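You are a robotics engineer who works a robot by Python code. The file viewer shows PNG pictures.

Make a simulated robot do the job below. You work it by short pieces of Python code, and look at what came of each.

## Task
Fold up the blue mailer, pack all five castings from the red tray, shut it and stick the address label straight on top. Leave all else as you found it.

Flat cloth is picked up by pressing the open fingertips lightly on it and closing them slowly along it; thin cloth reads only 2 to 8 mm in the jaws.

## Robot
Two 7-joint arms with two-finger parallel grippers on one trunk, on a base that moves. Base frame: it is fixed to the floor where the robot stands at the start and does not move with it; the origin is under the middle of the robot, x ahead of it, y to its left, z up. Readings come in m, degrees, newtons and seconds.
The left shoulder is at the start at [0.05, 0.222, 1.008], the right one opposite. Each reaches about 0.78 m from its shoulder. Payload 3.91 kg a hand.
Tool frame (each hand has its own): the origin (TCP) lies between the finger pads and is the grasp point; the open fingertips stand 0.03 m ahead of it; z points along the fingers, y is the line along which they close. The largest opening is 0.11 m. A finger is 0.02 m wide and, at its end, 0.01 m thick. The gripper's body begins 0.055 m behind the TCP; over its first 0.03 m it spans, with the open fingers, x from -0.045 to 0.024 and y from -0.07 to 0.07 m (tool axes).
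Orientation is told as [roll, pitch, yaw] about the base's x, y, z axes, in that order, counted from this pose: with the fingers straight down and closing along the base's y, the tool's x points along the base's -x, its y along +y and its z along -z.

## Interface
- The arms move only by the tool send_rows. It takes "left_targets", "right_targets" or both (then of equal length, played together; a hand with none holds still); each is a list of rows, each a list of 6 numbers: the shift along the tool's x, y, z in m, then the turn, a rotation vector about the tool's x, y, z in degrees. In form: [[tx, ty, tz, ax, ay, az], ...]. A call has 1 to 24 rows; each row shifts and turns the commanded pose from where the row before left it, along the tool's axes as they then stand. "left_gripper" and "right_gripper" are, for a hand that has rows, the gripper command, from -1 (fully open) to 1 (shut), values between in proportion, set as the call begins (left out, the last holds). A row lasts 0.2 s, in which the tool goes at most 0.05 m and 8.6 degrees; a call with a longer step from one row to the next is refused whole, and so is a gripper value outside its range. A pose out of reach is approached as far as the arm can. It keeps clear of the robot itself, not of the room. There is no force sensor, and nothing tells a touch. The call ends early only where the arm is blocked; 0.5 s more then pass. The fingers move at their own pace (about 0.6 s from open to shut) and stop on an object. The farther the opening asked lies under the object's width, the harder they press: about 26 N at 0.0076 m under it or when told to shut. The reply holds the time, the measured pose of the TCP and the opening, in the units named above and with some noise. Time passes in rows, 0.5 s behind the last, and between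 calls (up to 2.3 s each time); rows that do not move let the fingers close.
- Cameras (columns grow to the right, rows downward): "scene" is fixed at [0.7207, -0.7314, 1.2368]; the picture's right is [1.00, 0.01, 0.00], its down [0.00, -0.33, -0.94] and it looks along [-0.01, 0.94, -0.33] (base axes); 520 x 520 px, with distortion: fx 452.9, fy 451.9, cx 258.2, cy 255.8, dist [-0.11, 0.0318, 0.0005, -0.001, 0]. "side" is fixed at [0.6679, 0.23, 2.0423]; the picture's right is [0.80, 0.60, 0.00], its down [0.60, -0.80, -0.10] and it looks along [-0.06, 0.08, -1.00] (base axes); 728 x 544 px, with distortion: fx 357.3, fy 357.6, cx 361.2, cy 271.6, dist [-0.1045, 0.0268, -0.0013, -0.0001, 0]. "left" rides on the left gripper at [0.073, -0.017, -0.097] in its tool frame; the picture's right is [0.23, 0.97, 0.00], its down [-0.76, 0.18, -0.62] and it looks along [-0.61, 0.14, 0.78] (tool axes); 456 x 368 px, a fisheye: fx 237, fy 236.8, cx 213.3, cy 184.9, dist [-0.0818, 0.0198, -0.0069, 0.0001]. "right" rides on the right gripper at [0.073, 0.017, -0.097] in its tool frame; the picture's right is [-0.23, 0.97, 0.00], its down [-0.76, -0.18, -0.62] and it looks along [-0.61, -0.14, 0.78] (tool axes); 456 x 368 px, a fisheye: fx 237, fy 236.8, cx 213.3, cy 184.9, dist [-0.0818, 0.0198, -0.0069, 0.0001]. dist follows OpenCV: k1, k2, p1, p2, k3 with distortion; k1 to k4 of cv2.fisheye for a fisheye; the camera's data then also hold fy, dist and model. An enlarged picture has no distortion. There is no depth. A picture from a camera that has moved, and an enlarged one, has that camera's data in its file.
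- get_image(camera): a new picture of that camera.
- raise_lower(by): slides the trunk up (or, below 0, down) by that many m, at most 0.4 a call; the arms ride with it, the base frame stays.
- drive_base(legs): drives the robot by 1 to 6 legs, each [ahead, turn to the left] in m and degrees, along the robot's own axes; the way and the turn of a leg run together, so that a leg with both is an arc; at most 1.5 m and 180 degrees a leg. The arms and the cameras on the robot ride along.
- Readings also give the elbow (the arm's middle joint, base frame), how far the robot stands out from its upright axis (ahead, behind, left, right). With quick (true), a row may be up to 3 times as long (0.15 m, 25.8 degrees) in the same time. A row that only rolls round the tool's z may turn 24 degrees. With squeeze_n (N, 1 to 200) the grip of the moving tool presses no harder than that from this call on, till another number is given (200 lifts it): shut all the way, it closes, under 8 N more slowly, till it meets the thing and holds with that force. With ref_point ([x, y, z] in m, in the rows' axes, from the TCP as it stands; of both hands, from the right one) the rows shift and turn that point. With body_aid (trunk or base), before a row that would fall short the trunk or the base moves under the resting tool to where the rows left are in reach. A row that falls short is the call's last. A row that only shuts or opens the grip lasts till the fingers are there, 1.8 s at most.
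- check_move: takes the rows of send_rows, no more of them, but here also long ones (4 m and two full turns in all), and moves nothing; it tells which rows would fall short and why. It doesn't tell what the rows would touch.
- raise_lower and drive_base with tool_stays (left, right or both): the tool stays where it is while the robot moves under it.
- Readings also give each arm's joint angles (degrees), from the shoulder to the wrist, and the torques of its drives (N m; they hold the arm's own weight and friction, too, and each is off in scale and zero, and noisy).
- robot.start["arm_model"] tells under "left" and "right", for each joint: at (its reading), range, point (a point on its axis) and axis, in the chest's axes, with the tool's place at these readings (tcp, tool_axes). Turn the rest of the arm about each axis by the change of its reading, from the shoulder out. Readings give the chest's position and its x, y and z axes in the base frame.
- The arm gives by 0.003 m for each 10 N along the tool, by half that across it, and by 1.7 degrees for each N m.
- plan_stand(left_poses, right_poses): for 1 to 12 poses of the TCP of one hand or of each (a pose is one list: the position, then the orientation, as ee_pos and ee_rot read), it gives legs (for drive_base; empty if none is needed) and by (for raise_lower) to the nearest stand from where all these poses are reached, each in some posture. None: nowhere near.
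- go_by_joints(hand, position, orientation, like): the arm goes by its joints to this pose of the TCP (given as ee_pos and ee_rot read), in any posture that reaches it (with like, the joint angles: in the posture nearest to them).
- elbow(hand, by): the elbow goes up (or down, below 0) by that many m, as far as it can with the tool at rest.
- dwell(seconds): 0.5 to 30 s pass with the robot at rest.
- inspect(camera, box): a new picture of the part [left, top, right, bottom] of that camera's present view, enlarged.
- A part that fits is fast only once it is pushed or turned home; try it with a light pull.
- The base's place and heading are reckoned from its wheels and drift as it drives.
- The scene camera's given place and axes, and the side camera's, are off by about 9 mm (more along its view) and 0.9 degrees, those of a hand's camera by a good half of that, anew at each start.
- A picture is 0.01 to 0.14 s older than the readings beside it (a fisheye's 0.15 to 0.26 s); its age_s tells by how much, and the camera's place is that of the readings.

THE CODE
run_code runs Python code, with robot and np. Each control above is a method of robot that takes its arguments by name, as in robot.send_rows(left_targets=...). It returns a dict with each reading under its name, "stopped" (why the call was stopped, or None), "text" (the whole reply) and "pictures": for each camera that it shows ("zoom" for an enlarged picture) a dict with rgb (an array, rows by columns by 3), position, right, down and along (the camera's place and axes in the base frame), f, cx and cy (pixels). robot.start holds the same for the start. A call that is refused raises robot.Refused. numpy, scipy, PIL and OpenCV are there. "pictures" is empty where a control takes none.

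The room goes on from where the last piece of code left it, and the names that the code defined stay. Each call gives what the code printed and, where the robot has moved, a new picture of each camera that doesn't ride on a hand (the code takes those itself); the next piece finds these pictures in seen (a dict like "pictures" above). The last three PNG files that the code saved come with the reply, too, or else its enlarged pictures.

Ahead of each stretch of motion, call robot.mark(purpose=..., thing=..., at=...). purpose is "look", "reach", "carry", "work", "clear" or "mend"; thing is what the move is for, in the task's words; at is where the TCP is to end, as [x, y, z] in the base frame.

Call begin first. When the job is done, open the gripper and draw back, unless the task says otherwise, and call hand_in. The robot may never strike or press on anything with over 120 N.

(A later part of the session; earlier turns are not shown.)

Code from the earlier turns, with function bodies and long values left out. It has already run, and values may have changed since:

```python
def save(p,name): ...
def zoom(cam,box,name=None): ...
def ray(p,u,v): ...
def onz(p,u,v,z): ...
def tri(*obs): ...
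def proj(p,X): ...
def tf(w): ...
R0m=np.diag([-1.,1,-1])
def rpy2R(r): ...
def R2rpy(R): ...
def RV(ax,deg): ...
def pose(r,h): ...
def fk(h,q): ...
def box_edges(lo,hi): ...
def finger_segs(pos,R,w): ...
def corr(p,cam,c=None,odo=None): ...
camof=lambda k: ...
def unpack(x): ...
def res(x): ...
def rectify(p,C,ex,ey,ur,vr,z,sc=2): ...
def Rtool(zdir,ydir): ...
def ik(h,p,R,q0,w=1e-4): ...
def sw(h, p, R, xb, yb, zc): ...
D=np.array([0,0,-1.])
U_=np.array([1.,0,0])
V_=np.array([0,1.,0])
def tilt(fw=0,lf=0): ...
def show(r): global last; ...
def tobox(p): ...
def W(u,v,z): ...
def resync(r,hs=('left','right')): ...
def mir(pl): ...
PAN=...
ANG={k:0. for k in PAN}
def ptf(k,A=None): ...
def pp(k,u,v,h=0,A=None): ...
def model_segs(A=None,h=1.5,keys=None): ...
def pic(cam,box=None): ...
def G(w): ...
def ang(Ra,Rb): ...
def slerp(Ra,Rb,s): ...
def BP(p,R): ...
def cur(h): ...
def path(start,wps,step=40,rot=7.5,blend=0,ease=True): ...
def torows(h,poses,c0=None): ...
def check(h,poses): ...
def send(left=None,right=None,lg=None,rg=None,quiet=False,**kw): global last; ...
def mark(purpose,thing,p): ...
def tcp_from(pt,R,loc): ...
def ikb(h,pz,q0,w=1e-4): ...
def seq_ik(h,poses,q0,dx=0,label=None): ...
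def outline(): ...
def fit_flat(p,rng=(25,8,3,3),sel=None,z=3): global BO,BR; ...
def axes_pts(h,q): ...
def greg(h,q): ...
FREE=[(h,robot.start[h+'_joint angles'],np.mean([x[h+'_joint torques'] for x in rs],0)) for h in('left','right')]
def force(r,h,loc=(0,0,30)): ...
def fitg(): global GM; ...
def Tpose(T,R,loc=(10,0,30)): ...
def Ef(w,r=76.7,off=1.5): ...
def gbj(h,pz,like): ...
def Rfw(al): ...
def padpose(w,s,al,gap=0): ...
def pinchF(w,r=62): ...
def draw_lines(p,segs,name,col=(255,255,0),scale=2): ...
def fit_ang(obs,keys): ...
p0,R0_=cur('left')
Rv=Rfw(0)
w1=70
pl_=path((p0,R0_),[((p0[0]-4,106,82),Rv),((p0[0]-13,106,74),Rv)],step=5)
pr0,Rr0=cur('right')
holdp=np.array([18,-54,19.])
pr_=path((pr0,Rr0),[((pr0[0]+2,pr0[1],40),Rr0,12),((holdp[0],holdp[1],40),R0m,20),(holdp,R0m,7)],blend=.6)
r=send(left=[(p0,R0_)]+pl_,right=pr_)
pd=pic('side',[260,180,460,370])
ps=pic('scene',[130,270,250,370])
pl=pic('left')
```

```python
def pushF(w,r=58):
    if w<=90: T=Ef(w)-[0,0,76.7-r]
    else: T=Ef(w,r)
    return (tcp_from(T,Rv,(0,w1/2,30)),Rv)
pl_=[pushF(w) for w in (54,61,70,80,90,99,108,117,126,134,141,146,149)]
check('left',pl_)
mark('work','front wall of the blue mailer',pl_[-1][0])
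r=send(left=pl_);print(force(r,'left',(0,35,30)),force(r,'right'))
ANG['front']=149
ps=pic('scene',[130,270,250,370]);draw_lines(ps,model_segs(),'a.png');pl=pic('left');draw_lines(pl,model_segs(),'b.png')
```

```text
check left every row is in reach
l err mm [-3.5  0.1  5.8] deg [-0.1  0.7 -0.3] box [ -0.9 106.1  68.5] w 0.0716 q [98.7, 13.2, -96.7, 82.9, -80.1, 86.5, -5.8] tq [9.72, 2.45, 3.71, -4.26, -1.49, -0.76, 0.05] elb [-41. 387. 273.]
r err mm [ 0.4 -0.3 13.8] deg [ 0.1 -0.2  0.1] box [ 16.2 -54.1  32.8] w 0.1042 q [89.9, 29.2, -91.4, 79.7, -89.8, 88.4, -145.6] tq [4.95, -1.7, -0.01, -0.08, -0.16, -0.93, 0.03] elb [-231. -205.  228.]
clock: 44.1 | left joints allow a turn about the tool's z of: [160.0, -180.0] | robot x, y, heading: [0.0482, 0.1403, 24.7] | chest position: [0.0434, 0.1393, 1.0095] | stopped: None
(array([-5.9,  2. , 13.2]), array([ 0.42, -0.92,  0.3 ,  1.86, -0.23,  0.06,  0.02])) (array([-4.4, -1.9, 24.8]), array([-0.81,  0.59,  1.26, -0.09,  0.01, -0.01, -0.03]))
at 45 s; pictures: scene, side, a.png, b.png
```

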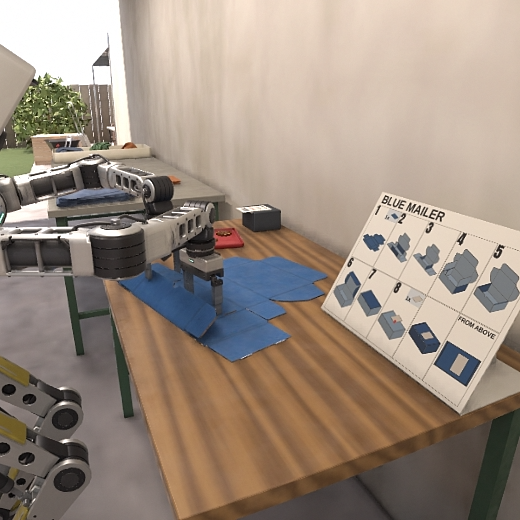

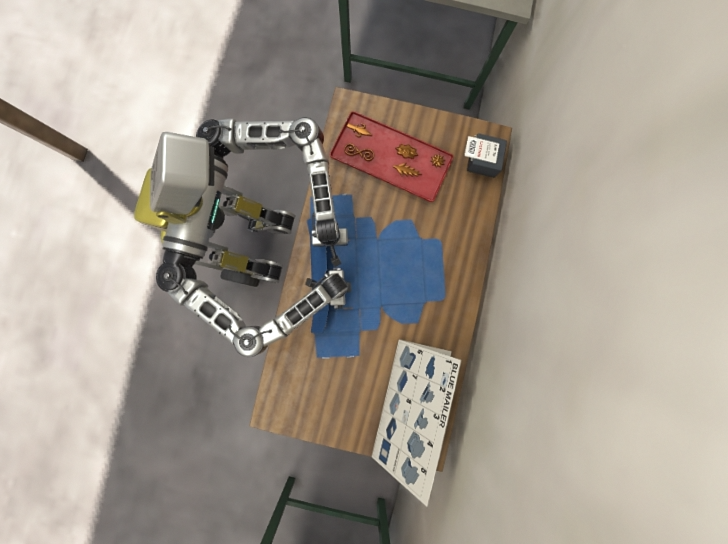

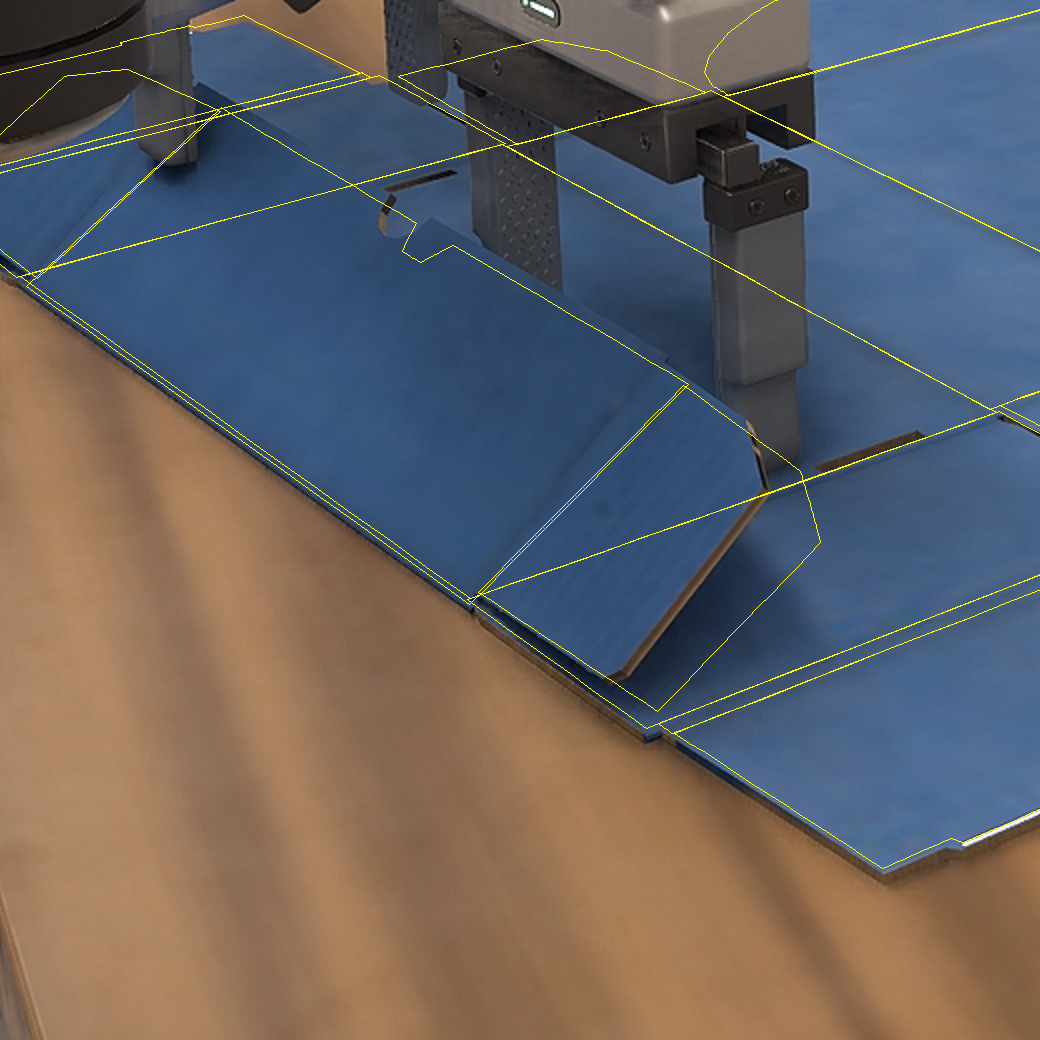

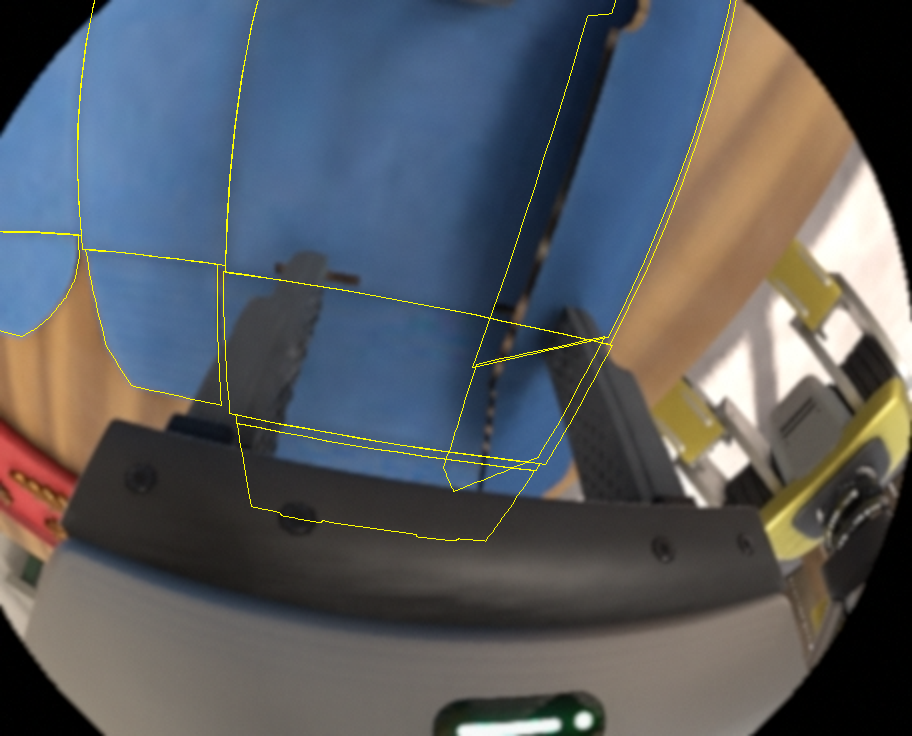

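```python
fit_ang([(ps,'front',-158,-125,-1.5,668/2,357/2),(ps,'front',-158,-10,-1.5,430/2,218/2),(ps,'efR',-141,-202,0,766/2,492/2),(ps,'efR',-86.5,-201.5,0,618/2,679/2)],['front','efR'])
for i in range(3):
    r=robot.dwell(seconds=2.5);print(r['clock'],np.round(tobox(r['left_ee_pos']),1),r['left_width'],r['left_joint torques'],force(r,'left',(0,35,30))[0])
```

```text
{'front': np.float64(142.5), 'efR': np.float64(-9.8)} res [-1.7 -0.7 -0.1 -0.   2.6 -1.2  0.4 -2. ]
47.0 [  1.4 105.1  67.1] 0.0709 [10.55, 2.36, 4.81, -3.53, -1.16, -0.71, 0.08] [-4.7  1.9 10.3]
49.5 [  1.5 105.2  67.1] 0.0709 [10.54, 2.36, 4.88, -3.49, -1.12, -0.7, 0.07] [-4.6  1.9 10.1]
52.0 [  1.5 105.2  67.1] 0.0709 [10.57, 2.34, 4.88, -3.46, -1.11, -0.71, 0.07] [-4.6  1.9 10.1]
at 52 s; pictures: scene, side
```

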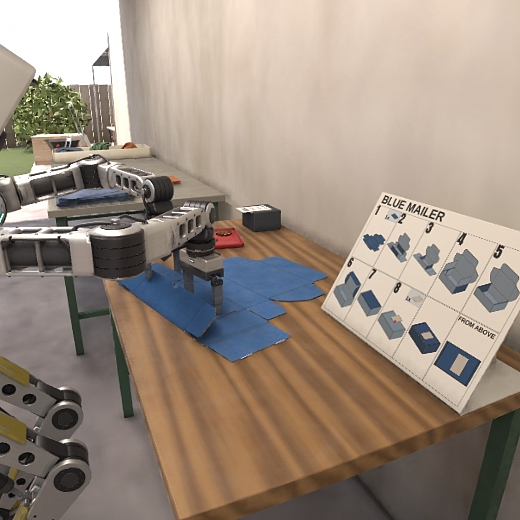

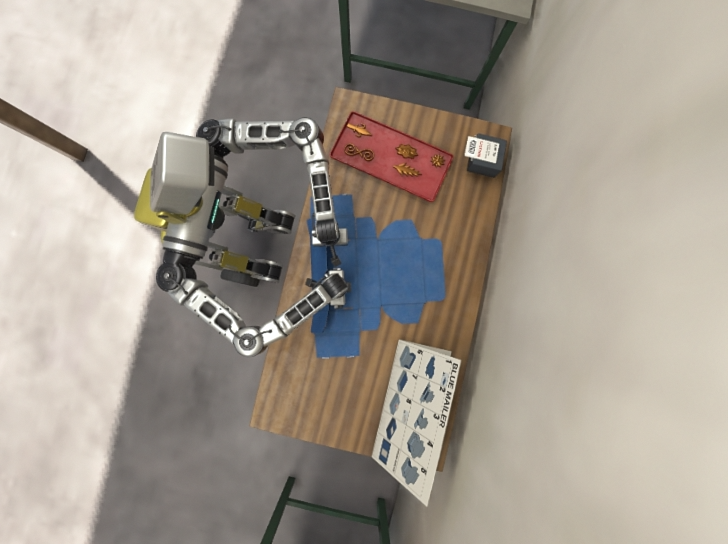

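```python
ps=pic('scene',[130,270,250,370]);draw_lines(ps,model_segs(),'c.png')
pl_=[pushF(w) for w in (143,132,118,103,88,75,66,63)]
mark('clear','front wall of the blue mailer',pl_[-1][0])
r=send(left=pl_);print(force(r,'left',(0,35,30)),force(r,'right'))
ANG['front']=80;ANG['efR']=0
ps=pic('scene',[130,270,250,370]);draw_lines(ps,model_segs(),'a.png');pl=pic('left');draw_lines(pl,model_segs(),'b.png')
```

```text
l err mm [-0.9 -0.   2.1] deg [-0.  -0.3 -0.1] box [-83.4 106.   82.6] w 0.0701 q [102.9, 13.4, -95.8, 100.0, -78.3, 85.2, 11.0] tq [10.46, 1.9, 8.2, -2.41, 0.08, -0.12, 0.06] elb [-45. 390. 292.]
r err mm [ 0.7 -0.3 13.8] deg [ 0.1 -0.1  0.1] box [ 16.4 -54.1  32.8] w 0.1042 q [90.1, 29.2, -91.4, 79.8, -89.7, 88.7, -145.5] tq [4.29, -1.5, 0.35, -0.4, -0.29, -1.19, -0.02] elb [-231. -201.  228.]
clock: 54.1 | left joints allow a turn about the tool's z of: [180.0, -200.0] | robot x, y, heading: [0.0482, 0.1403, 24.7] | chest position: [0.0435, 0.1395, 1.0083] | stopped: None
(array([0.2, 0.2, 0.7]), array([ 1.06, -0.83, -0.55,  0.95, -0.09, -0.  , -0.05])) (array([-5.6, -2. , 26.1]), array([-0.47,  0.3 ,  0.74,  0.05, -0.01,  0.  ,  0.02]))
at 54 s; pictures: scene, side, c.png, a.png, b.png
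```

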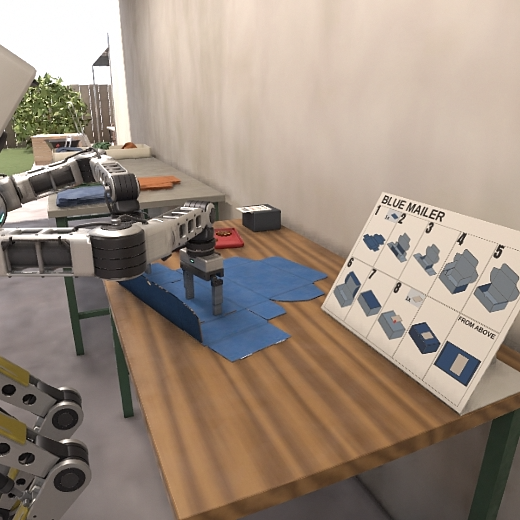

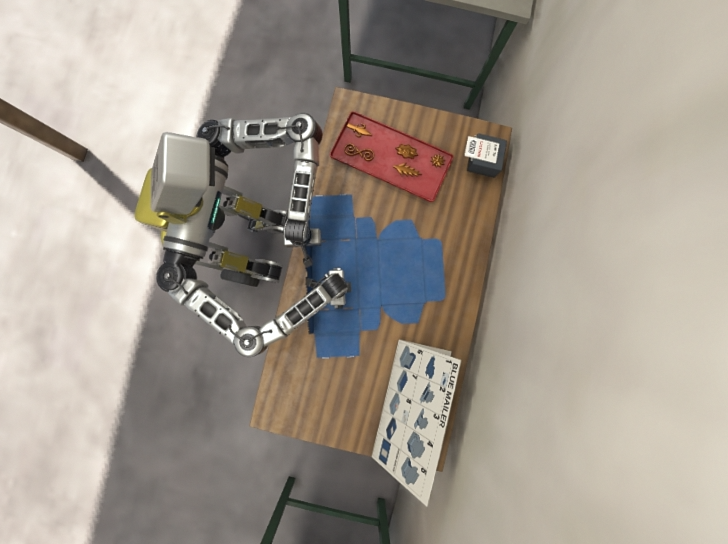

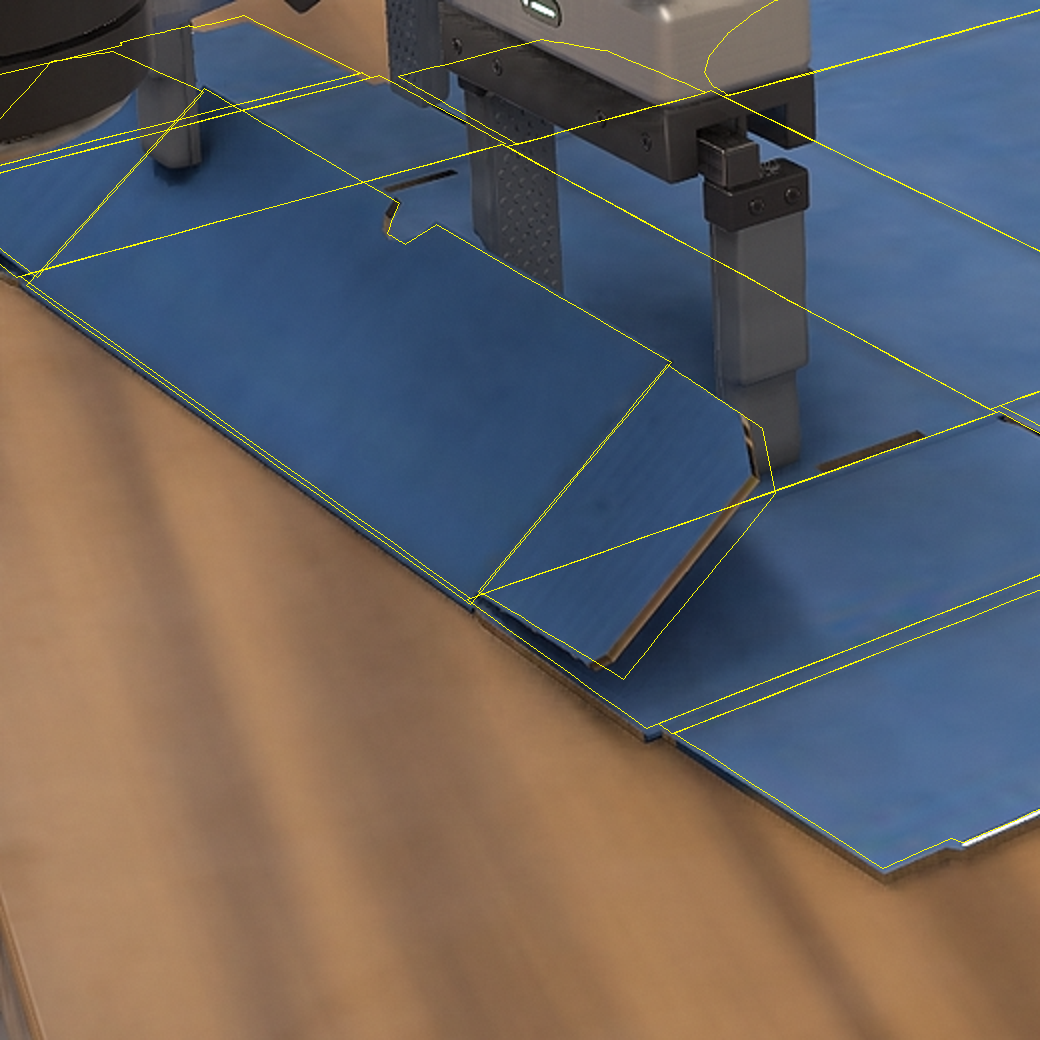

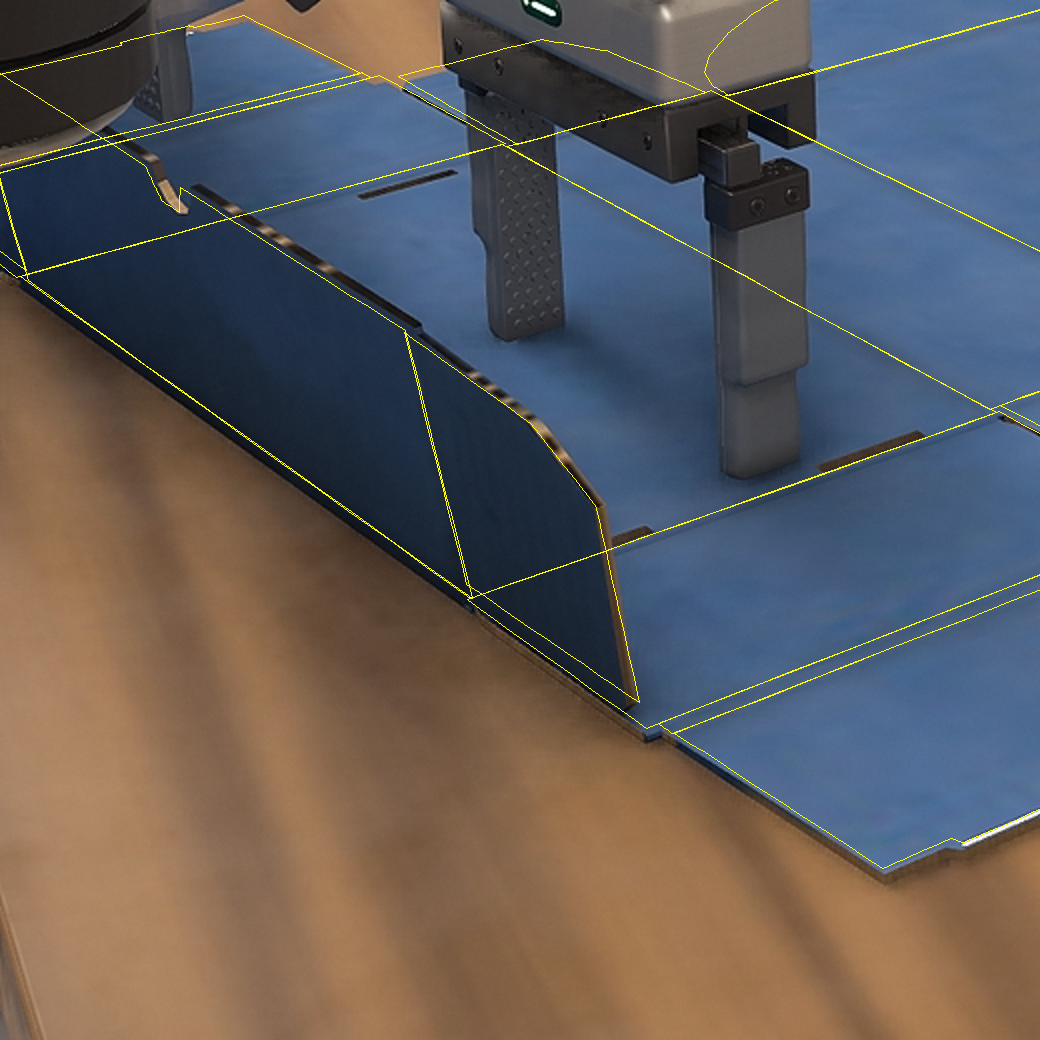

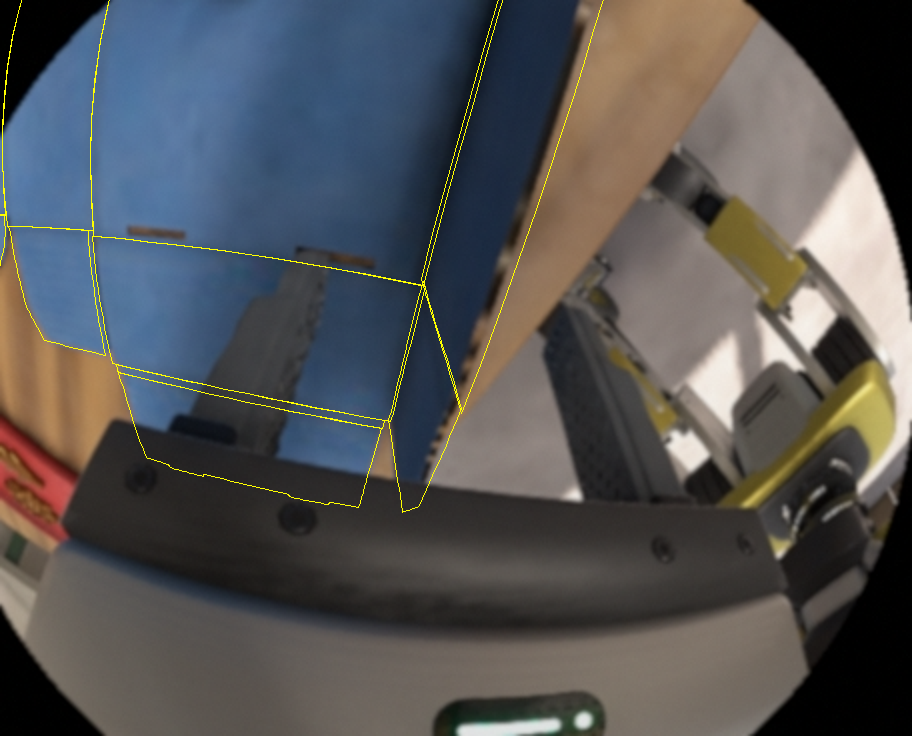

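```python
FREE.append(('left',r['left_joint angles'],r['left_joint torques']));fitg()
fit_ang([(ps,'front',-158,-125,0,419/2,326/2),(ps,'front',-158,-10,0,197/2,186/2),(ps,'efR',-141,-202,0,603/2,505/2),(ps,'efR',-86.5,-201.5,0,632/2,705/2)],['front','efR'])
zoom('left',[240,140,360,260],'a.png');zoom('left',[90,115,210,235],'b.png')
PROF=[(30,7,8),(27,10,8.5),(5,10,8.5),(4,15,8.5),(-8,14,8.5),(-20,12,8.5),(-40,13,8.5)]
def fingerpts(w,sg):
    pts=[]
    zs=np.unique(np.r_[[p[0] for p in PROF],np.arange(-40,30,4)])
    for z in zs:
        th=np.interp(z,[p[0] for p in PROF[::-1]],[p[1] for p in PROF[::-1]])
        for sx in(1,-1): pts+=[(sx*10,sg*w/2,z),(sx*10,sg*(w/2+th-2),z),(sx*8,sg*(w/2+th),z)]
    return np.array(pts,float)
def Rz(a): return RV([0,0,1],a)
def ear_pose(ear,wall,lean,eps,R,w,sg,a=55,zt=24,gap=0,A0=None):
    """finger sg (0: both) stands against the ear's outer face, at a mm from its crease"""
    A=dict(ANG if A0 is None else A0);A[wall]=lean;A[ear]=eps
    sv=1 if ear[-1]=='L' else -1;su=-1 if wall=='front' else 1
    Rp,t=ptf(ear,A);nout=-Rp[:,2]
    F=np.r_[fingerpts(w,1),fingerpts(w,-1)] if sg==0 else fingerpts(w,sg)
    ctr=np.array([0,sg*(w/2+5),30.])
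    c=pp(ear,su*(81.3+zt),sv*(124+a),0,A);c[2]=zt
    tcp=c-R@ctr;X=F@R.T+tcp;X=X[X[:,2]<74]
    nh=nout*[1,1,0];nh/=np.linalg.norm(nh)
    d=((X-pp(ear,su*100,sv*124,-1.5,A))@nout).min()
    return (tcp+nh*(gap-d)/(nh@nout),R)
w1=70;fr=ANG['front']
sched=[(0,fr,0),(12,fr+1,7),(26,fr+2,14),(40,fr+3,21),(54,fr+3,28),(68,fr+2,35),(82,fr+1,42),(96,fr-1,49),(110,fr-2,56),(122,fr-4,63),(133,fr-5,70),(141,fr-6,75),(145,fr-6,78)]
ep=[ear_pose('efL','front',l,e,Rz(y)@Rv,w1,1) for e,l,y in sched]
for (e,l,y),z in zip(sched,ep): print(e,np.round(z[0]),np.round(z[0]+z[1]@[0,40,30]),np.round(z[0]+z[1]@[0,-40,30]),np.round(z[0]+z[1]@[85,-18,-111]))
st=ear_pose('efL','front',fr,0,Rv,w1,1,gap=8)
app=path(cur('left'),[(st[0]+[0,-12,4],Rv),(ep[0][0],Rv,12)],step=25,blend=.7)
check('left',app+ep[1:]);print(len(app),cur('left')[0])
```

```text
{'front': np.float64(84.1), 'efR': np.float64(-0.7)} res [ 0.2 -1.3 -1.8 -2.2 -0.5 -1.7  0.   0.7]
0 [-55. 179.  54.] [-95. 179.  24.] [-15. 179.  24.] [-37.  94. 165.]
12 [-45. 185.  54.] [-85. 181.  24.] [ -5. 190.  24.] [-17. 103. 165.]
26 [-33. 189.  54.] [-72. 180.  24.] [  6. 199.  24.] [  5. 111. 165.]
40 [-21. 190.  54.] [-58. 175.  24.] [ 16. 204.  24.] [ 26. 117. 165.]
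54 [-11. 186.  54.] [-46. 167.  24.] [ 25. 205.  24.] [ 45. 119. 165.]
68 [ -4. 180.  54.] [-37. 157.  24.] [ 28. 203.  24.] [ 59. 121. 165.]
82 [ -1. 173.  54.] [-31. 146.  24.] [ 28. 200.  24.] [ 69. 122. 165.]
96 [ -2. 162.  54.] [-28. 132.  24.] [ 24. 193.  24.] [ 74. 120. 165.]
110 [ -7. 150.  54.] [-29. 117.  24.] [ 15. 183.  24.] [ 74. 117. 165.]
122 [-16. 139.  54.] [-34. 104.  24.] [  2. 175.  24.] [ 68. 117. 165.]
133 [-25. 133.  54.] [-39.  95.  24.] [-11. 170.  24.] [ 61. 120. 165.]
141 [-33. 127.  54.] [-44.  89.  24.] [-23. 166.  24.] [ 53. 123. 165.]
145 [-38. 125.  54.] [-46.  86.  24.] [-30. 164.  24.] [ 49. 125. 165.]
check left every row is in reach
6 [-82.4576 106.      80.4592]
at 54 s; pictures: scene, side, a.png, b.png
```

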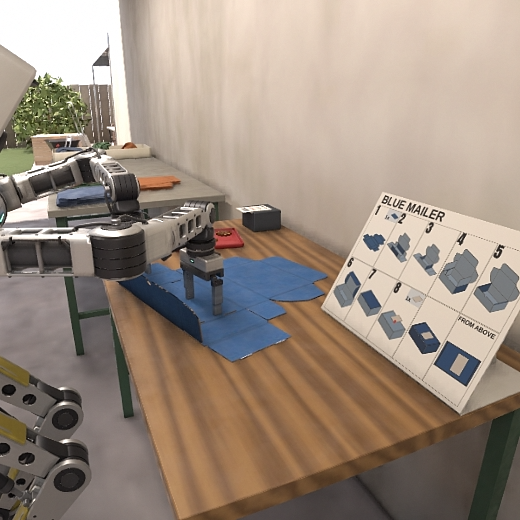

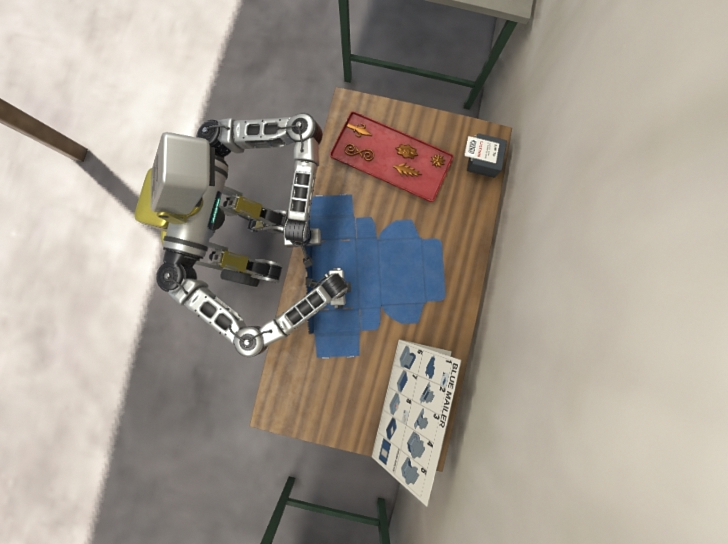

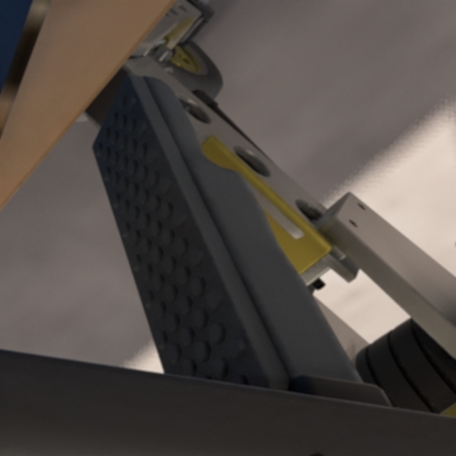

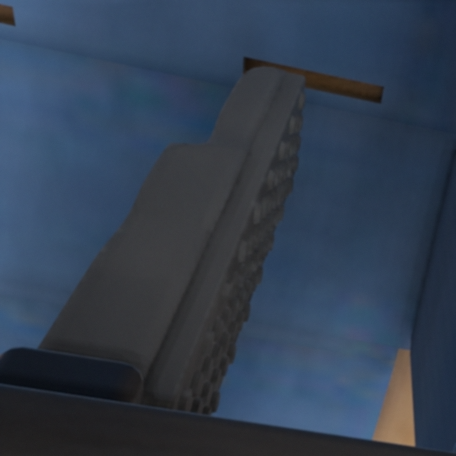

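```python
mark('work','front left ear of the blue mailer',ep[-1][0])
r=send(left=app+ep[1:]+[ep[-1]]*2);print(force(r,'left',(0,40,30)),force(r,'right'))
ANG['efL']=145;ANG['front']=fr-6
pl=pic('left');draw_lines(pl,model_segs(),'b.png')
pr=pic('right');draw_lines(pr,model_segs(),'c.png')
ps=pic('scene',[90,240,230,360]);draw_lines(ps,model_segs(),'a.png')
```

```text
l err mm [-0.   1.  -1.2] deg [ 0.2 -0.4 -0.4] box [-37.9 125.7  52.8] w 0.07 q [101.7, 17.0, -101.3, 96.2, -79.9, 81.3, 80.7] tq [11.74, 0.73, 8.62, -2.23, 0.1, -0.25, -0.01] elb [-42. 411. 281.]
r err mm [ 0.8 -0.3 13.8] deg [ 0.1 -0.2  0. ] box [ 16.6 -54.1  32.8] w 0.1041 q [89.9, 29.2, -91.4, 79.8, -89.8, 88.5, -145.5] tq [4.15, -1.33, -0.11, -0.1, -0.26, -1.13, -0.06] elb [-229. -205.  227.]
clock: 58.2 | left joints allow a turn about the tool's z of: [250.0, -90.0] | robot x, y, heading: [0.0483, 0.1403, 24.7] | chest position: [0.0445, 0.1412, 1.0094] | stopped: None
(array([0.6, 1.2, 0.3]), array([ 0.71, -0.32, -0.57,  1.  , -0.08, -0.02, -0.  ])) (array([-5.3, -1.9, 26.4]), array([-0.68,  0.18,  1.06, -0.22, -0.01,  0.02,  0.06]))
at 58 s; pictures: scene, side, b.png, c.png, a.png
```

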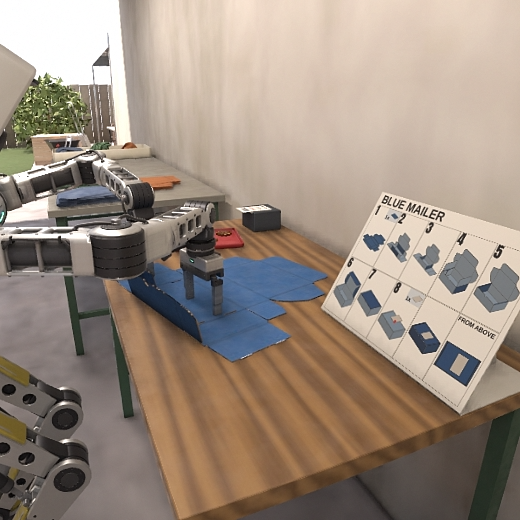

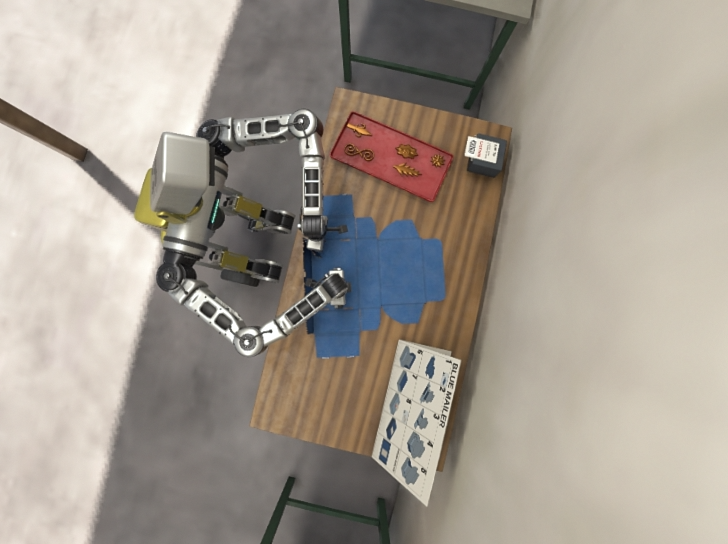

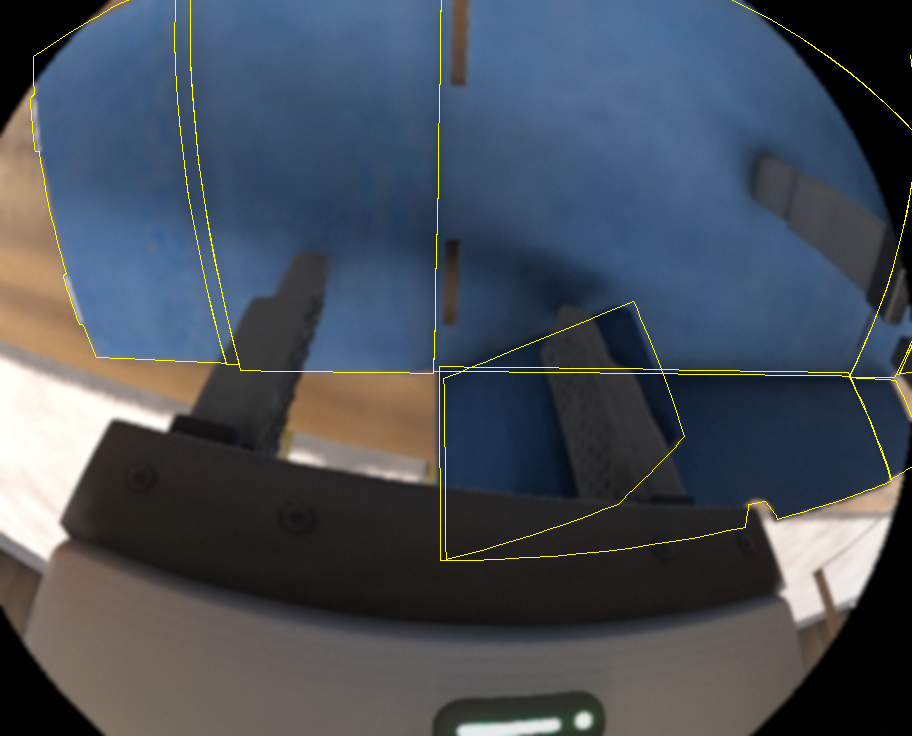

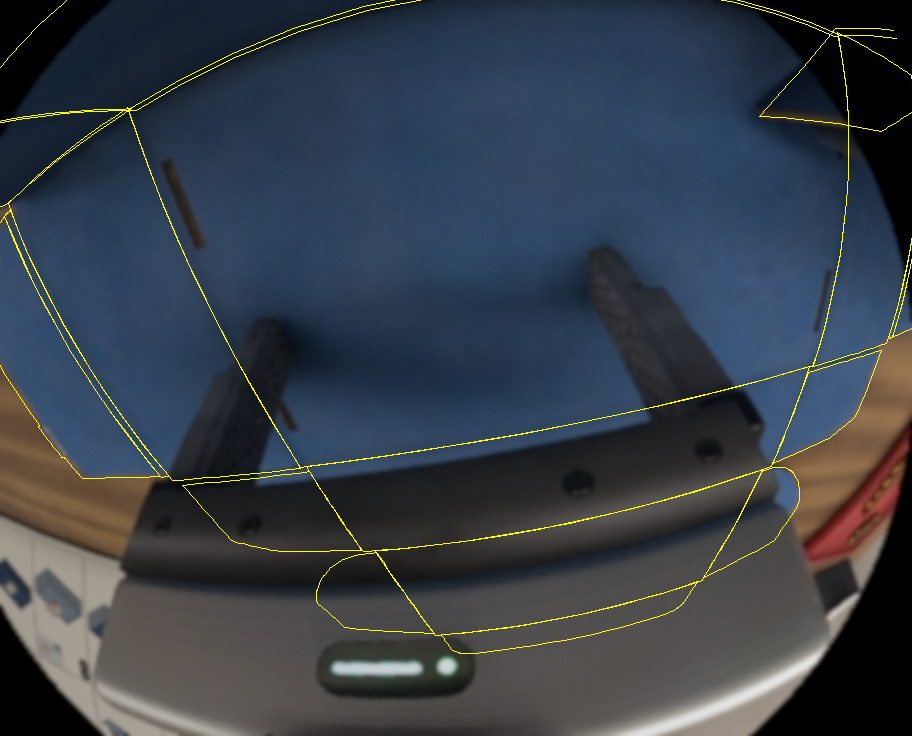

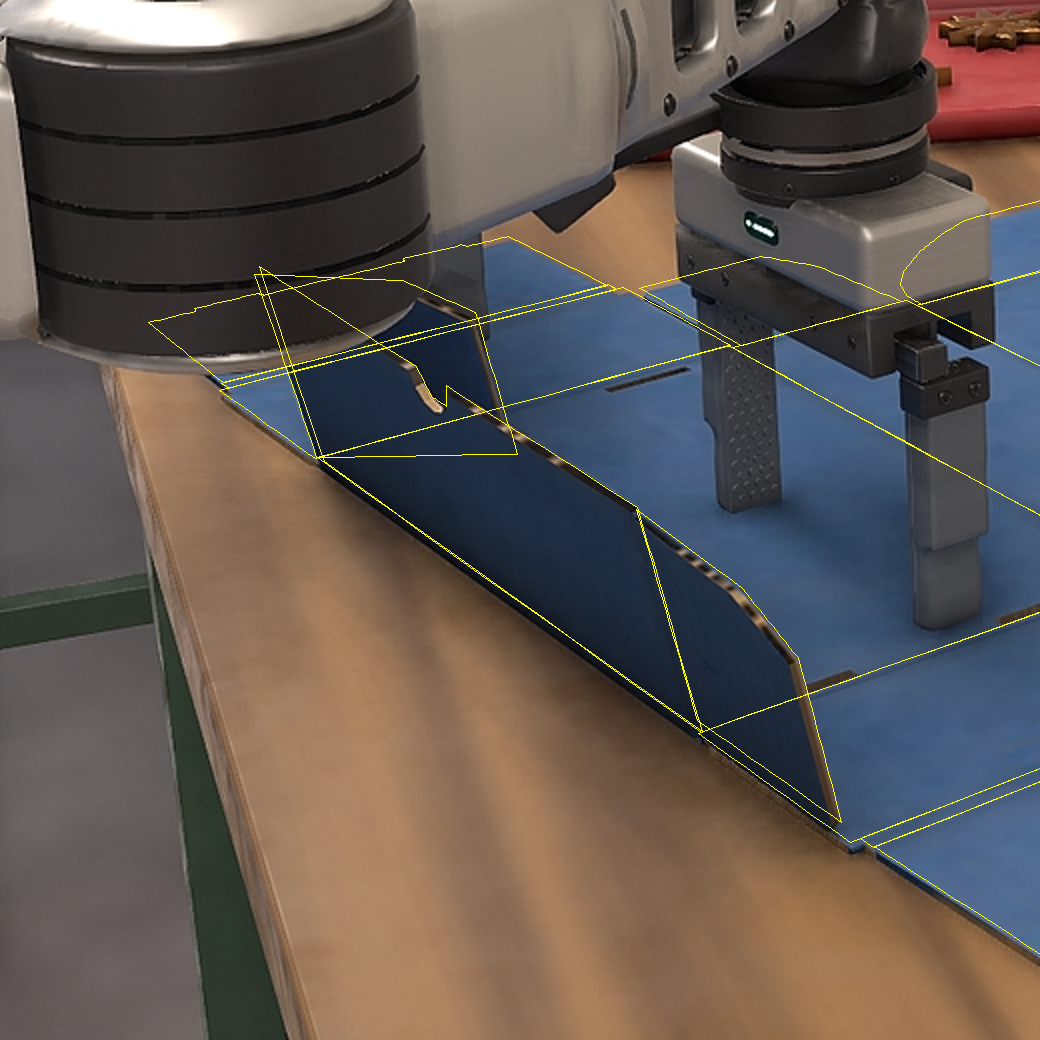

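```python
def boxpts(lo,hi,n=3): return np.array([[x,y,z] for x in np.linspace(lo[0],hi[0],n) for y in np.linspace(lo[1],hi[1],n) for z in np.linspace(lo[2],hi[2],n)])
def gpts(h,w):
    sg=-1 if h=='left' else 1
    th=np.linspace(0,2*np.pi,12,endpoint=False)
    sph=np.array([[np.cos(a)*np.cos(b),np.sin(a)*np.cos(b),np.sin(b)] for a in th for b in np.radians([-60,-30,0,30,60])])*55+[0,0,-190]
    return {'fing':np.r_[fingerpts(w,1),fingerpts(w,-1)],
     'body':np.r_[boxpts((-12,w/2,-65),(12,w/2+17,-42)),boxpts((-12,-w/2-17,-65),(12,-w/2,-42)),boxpts((-24,-52,-100),(24,52,-55),5),boxpts((-45,-20,-100),(-24,20,-60))],
     'wrist':np.r_[np.array([[37*np.cos(a),37*np.sin(a),z] for a in th for z in(-105,-130,-150)]),sph],
     'cam':boxpts((65,sg*20-19,-130),(105,sg*20+19,-92))}
def gworld(h,pz,w): return {k:v@pz[1].T+pz[0] for k,v in gpts(h,w).items()}
def lowest(h,pz,w): return {k:int(v[:,2].min()) for k,v in gworld(h,pz,w).items()}
from scipy.spatial import cKDTree
def gap2(pl,wl,pr,wr):
    a=np.concatenate(list(gworld('left',pl,wl).values()));b=np.concatenate(list(gworld('right',pr,wr).values()))
    return int(cKDTree(a).query(b)[0].min())
from matplotlib.path import Path as MP
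def panel_gap(X,k,A):
    R,t=ptf(k,A);Y=(X-t)@R;poly=np.array(PAN[k][3],float);ins=MP(poly).contains_points(Y[:,:2])
    d=np.full(len(Y),1e9)
    for a,b in zip(poly,np.roll(poly,-1,0)):
        s=np.clip((Y[:,:2]-a)@(b-a)/((b-a)@(b-a)),0,1);d=np.minimum(d,np.linalg.norm(Y[:,:2]-a-s[:,None]*(b-a),axis=1))
    d[ins]=0;return np.hypot(d,Y[:,2]).min()-1.5
def near(h,pz,w,A,lim=15,skip=()):
    out={}
    for part,X in gworld(h,pz,w).items():
        for k in PAN:
            if k in skip: continue
            g=panel_gap(X,k,A)
            if g<lim: out[part+'-'+k]=int(g)
    return out
ANG['efL']=85;ANG['front']=84
def frontgrip(w,vt=25,rt=26,tl=25):
    R=RV(V_,w-90)@RV(U_,tl)@Rtool(D,U_)
    tip=np.array([-81.3-rt*np.cos(np.radians(w)),vt,1.5+rt*np.sin(np.radians(w))])
    return (tip-R[:,2]*30,R)
def eargrip(om,eps,gam=20,a=22,r=38):
    A=dict(ANG);A['back']=om;A['ebL']=eps;Rp,t=ptf('ebL',A);er,ea=Rp[:,0],Rp[:,1];g=np.radians(gam)
    z=-np.cos(g)*ea-np.sin(g)*er;x=-np.sin(g)*ea+np.cos(g)*er;R=np.stack([x,np.cross(z,x),z],1)
    return (pp('ebL',81.3+r,124+a,0,A)-z*30,R),A
fg=frontgrip(84);print(fg,near('right',fg,3,ANG))
sch=[(0,35),(20,35),(45,28),(70,12),(90,0),(110,-12),(130,-25),(148,-33)]
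for om,e in sch:
    pz,A=eargrip(om,e);A['lid']=min(0,104-om);print(om,e,np.round(pz[0]),lowest('left',pz,3),near('left',pz,3,A,skip=('ebL',)),gap2(pz,3,frontgrip(88),3),near('right',frontgrip(88),3,A,skip=('front',)))
seq_ik('left',[eargrip(*s)[0] for s in sch],[100,15,-100,80,-70,80,40]);
seq_ik('right',[fg],[90,35,-90,100,-90,70,-50]);
```

```text
Traceback (most recent call last):
  File "code42", line 17, in <module>
    from matplotlib.path import Path as MP
ModuleNotFoundError: No module named 'matplotlib'
at 58 s; pictures: none, as the robot has not moved
```

```python
def inpoly(poly,Q):
    ins=np.zeros(len(Q),bool)
    for a,b in zip(poly,np.roll(poly,-1,0)):
        if a[1]!=b[1]: ins^=((a[1]>Q[:,1])!=(b[1]>Q[:,1]))&(Q[:,0]<(b[0]-a[0])*(Q[:,1]-a[1])/(b[1]-a[1])+a[0])
    return ins
def panel_gap(X,k,A):
    R,t=ptf(k,A);Y=(X-t)@R;poly=np.array(PAN[k][3],float);ins=inpoly(poly,Y[:,:2])
    d=np.full(len(Y),1e9)
    for a,b in zip(poly,np.roll(poly,-1,0)):
        s=np.clip((Y[:,:2]-a)@(b-a)/((b-a)@(b-a)),0,1);d=np.minimum(d,np.linalg.norm(Y[:,:2]-a-s[:,None]*(b-a),axis=1))
    d[ins]=0;return np.hypot(d,Y[:,2]).min()-1.5
def near(h,pz,w,A,lim=15,skip=()):
    out={}
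    for part,X in gworld(h,pz,w).items():
        for k in PAN:
            if k in skip: continue
            g=panel_gap(X,k,A)
            if g<lim: out[part+'-'+k]=int(g)
    return out
ANG['efL']=85;ANG['front']=84
def frontgrip(w,vt=25,rt=26,tl=25):
    R=RV(V_,w-90)@RV(U_,tl)@Rtool(D,U_)
    tip=np.array([-81.3-rt*np.cos(np.radians(w)),vt,1.5+rt*np.sin(np.radians(w))])
    return (tip-R[:,2]*30,R)
def eargrip(om,eps,gam=20,a=22,r=38):
    A=dict(ANG);A['back']=om;A['ebL']=eps;Rp,t=ptf('ebL',A);er,ea=Rp[:,0],Rp[:,1];g=np.radians(gam)
    z=-np.cos(g)*ea-np.sin(g)*er;x=-np.sin(g)*ea+np.cos(g)*er;R=np.stack([x,np.cross(z,x),z],1)
    return (pp('ebL',81.3+r,124+a,0,A)-z*30,R),A
fg=frontgrip(84);print(fg,near('right',fg,3,ANG))
sch=[(0,35),(20,35),(45,28),(70,12),(90,0),(110,-12),(130,-25),(148,-33)]
for om,e in sch:
    pz,A=eargrip(om,e);A['lid']=min(0,104-om);print(om,e,np.round(pz[0]),lowest('left',pz,3),near('left',pz,3,A,skip=('ebL',)),gap2(pz,3,frontgrip(88),3),near('right',frontgrip(88),3,A,skip=('front',)))
seq_ik('left',[eargrip(*s)[0] for s in sch],[100,15,-100,80,-70,80,40]);
seq_ik('right',[fg],[90,35,-90,100,-90,70,-50]);
```

```text
(array([-86.8598,  12.3215,  54.3979]), array([[-0.0442,  0.9945,  0.0947],
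       [ 0.9063,  0.    ,  0.4226],
       [ 0.4203,  0.1045, -0.9013]])) {'fing-front': 0, 'body-front': 8}
0 35 [130. 165.  30.] {'fing': 4, 'body': 12, 'wrist': 56, 'cam': 27} {} 212 {}
20 35 [117. 165.  45.] {'fing': 18, 'body': 36, 'wrist': 82, 'cam': 81} {} 190 {}
45 28 [ 99. 168.  52.] {'fing': 25, 'body': 37, 'wrist': 80, 'cam': 114} {} 177 {}
70 12 [ 88. 173.  50.] {'fing': 28, 'body': 28, 'wrist': 57, 'cam': 128} {} 181 {}
90 0 [ 81. 174.  50.] {'fing': 30, 'body': 27, 'wrist': 50, 'cam': 142} {} 182 {}
110 -12 [ 75. 173.  50.] {'fing': 28, 'body': 28, 'wrist': 57, 'cam': 142} {} 174 {}
130 -25 [ 67. 169.  52.] {'fing': 26, 'body': 35, 'wrist': 75, 'cam': 141} {} 150 {}
148 -33 [ 55. 166.  50.] {'fing': 22, 'body': 38, 'wrist': 85, 'cam': 129} {'cam-flL': 7} 121 {'wrist-tuck': 1}
0 [ 75.  27. -79.  48. -45.  77.  15.] 0.0 [-48. 465. 164.]
1 [ 76.  38. -80.  73. -56.  59.  16.] 0.0 [-59. 518. 175.]
2 [ 72.  47. -78.  91. -67.  41.   6.] 0.0 [-80. 562. 167.]
3 [ 58.  49. -66.  93. -61.  38. -34.] 0.0 [-102.  575.  126.]
4 [ 53.  47. -58.  91. -58.  43. -62.] 0.0 [-108.  570.  107.]
5 [ 53.  45. -57.  90. -61.  50. -82.] 0.0 [-104.  563.  106.]
6 [ 58.  44. -59.  92. -70.  55. -94.] 0.0 [-94. 557. 119.]
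7 [ 61.  46. -62. 100. -84.  52. -96.] 0.0 [-93. 563. 130.]
0 [ 87.  50. -87. 113. -78.  69. -46.] 0.0 [-313. -268.  220.]
at 58 s; pictures: none, as the robot has not moved
```

```python
def tilted(pz,phi,v0=-200):
    Q=RV(U_,phi);c=np.array([0,v0,0.]);return (Q@(np.array(pz[0])-c)+c,Q@pz[1])
PH=6
g0=tilted(eargrip(0,29)[0],PH);preE=(g0[0]+[0,68,-6],g0[1]);print(np.round(preE[0]),lowest('left',preE,50))
p0,Rl=cur('left')
pl_=path((p0,Rl),[(p0+[13,24,0],Rl,12),(p0+[24,55,4],Rl,16),(p0+[85,100,22],slerp(Rl,preE[1],.5)),preE],step=30,rot=6,blend=1)
pr0,Rr0=cur('right');fg=frontgrip(84)
up=(fg[0]+[-6,-28,68],fg[1])
pr_=[(pr0,Rr0)]*4+path((pr0,Rr0),[(pr0+[0,0,35],Rr0,15),(pr0+[-10,5,108],slerp(Rr0,fg[1],.4)),(up[0]+[10,0,8],slerp(Rr0,fg[1],.95)),(*fg,18)],step=30,rot=8.3,blend=.8)
print(len(pl_),len(pr_));check('left',pl_);check('right',pr_)
for i,z in enumerate(pr_): print(i,np.round(z[0]),near('right',z,60,ANG,lim=12),gap2(pl_[min(i,len(pl_)-1)],50,z,60))
```

```text
[130. 231.  58.] {'fing': 13, 'body': 40, 'wrist': 84, 'cam': 55}
16 23
check left every row is in reach
check right every row is in reach
0 [ 16. -54.  19.] {'fing-base': 0} 75
1 [ 16. -54.  19.] {'fing-base': 0} 81
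2 [ 16. -54.  19.] {'fing-base': 0} 92
3 [ 16. -54.  19.] {'fing-base': 0} 105
4 [ 16. -54.  24.] {'fing-base': 0} 120
5 [ 16. -54.  37.] {'fing-base': 3} 135
6 [ 15. -54.  52.] {} 150
7 [ 14. -53.  68.] {} 167
8 [ 12. -52.  85.] {} 179
9 [  9. -51. 101.] {} 187
10 [  7. -49. 117.] {} 193
11 [ -1. -46. 126.] {} 199
12 [-15. -41. 128.] {} 205
13 [-29. -36. 128.] {} 215
14 [-44. -30. 129.] {} 226
15 [-58. -25. 129.] {} 234
16 [-73. -19. 130.] {} 240
17 [-82. -14. 123.] {} 242
18 [-84.  -8. 108.] {} 237
19 [-85.  -1.  91.] {} 232
20 [-86.   5.  75.] {} 229
21 [-87.  10.  60.] {} 227
22 [-87.  12.  54.] {'body-front': 10} 226
at 58 s; pictures: scene, side
```

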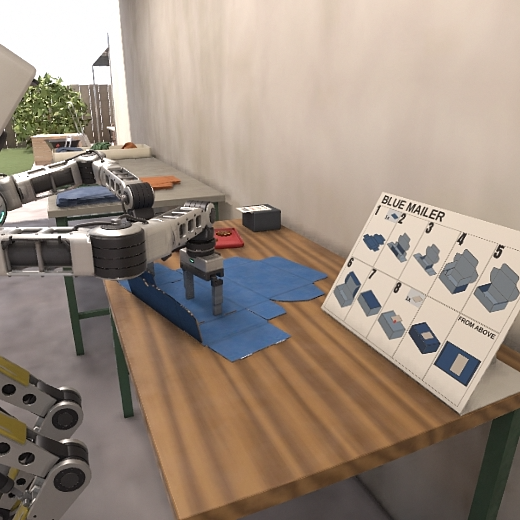

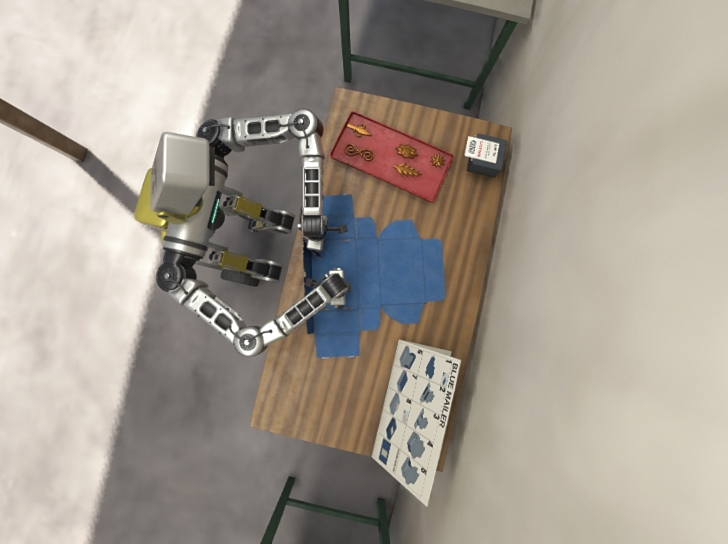

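```python
pl_=path((p0,Rl),[(p0+[13,24,0],Rl,12),(p0+[26,62,6],Rl,16)],blend=.7)
mark('clear','front left ear of the blue mailer',pl_[-1][0])
r=send(left=pl_,lg=G(50));FREE.append(('left',r['left_joint angles'],r['left_joint torques']));fitg()
pl=pic('left');draw_lines(pl,model_segs(),'b.png')
ps=pic('scene',[110,240,210,340]);draw_lines(ps,model_segs(),'a.png')
```

```text
l err mm [-0.8 -0.3 -0.4] deg [-0.  -0.1 -0. ] box [-12.7 186.4  59.6] w 0.0499 q [103.4, 28.4, -102.7, 101.7, -79.7, 81.6, 74.7] tq [10.88, 0.46, 7.74, -1.74, -0.06, -0.24, 0.06] elb [-47. 468. 286.]
r err mm [ 0.8 -0.3 13.8] deg [ 0.1 -0.2  0. ] box [ 16.6 -54.1  32.8] w 0.1041 q [89.9, 29.2, -91.4, 79.7, -89.7, 88.6, -145.5] tq [4.25, -1.36, 0.31, -0.33, -0.34, -1.26, -0.02] elb [-229. -205.  227.]
clock: 60.6 | left joints allow a turn about the tool's z of: [240.0, -100.0] | robot x, y, heading: [0.0482, 0.1403, 24.7] | chest position: [0.0444, 0.1412, 1.0094] | stopped: None
at 61 s; pictures: scene, side, b.png, a.png
```

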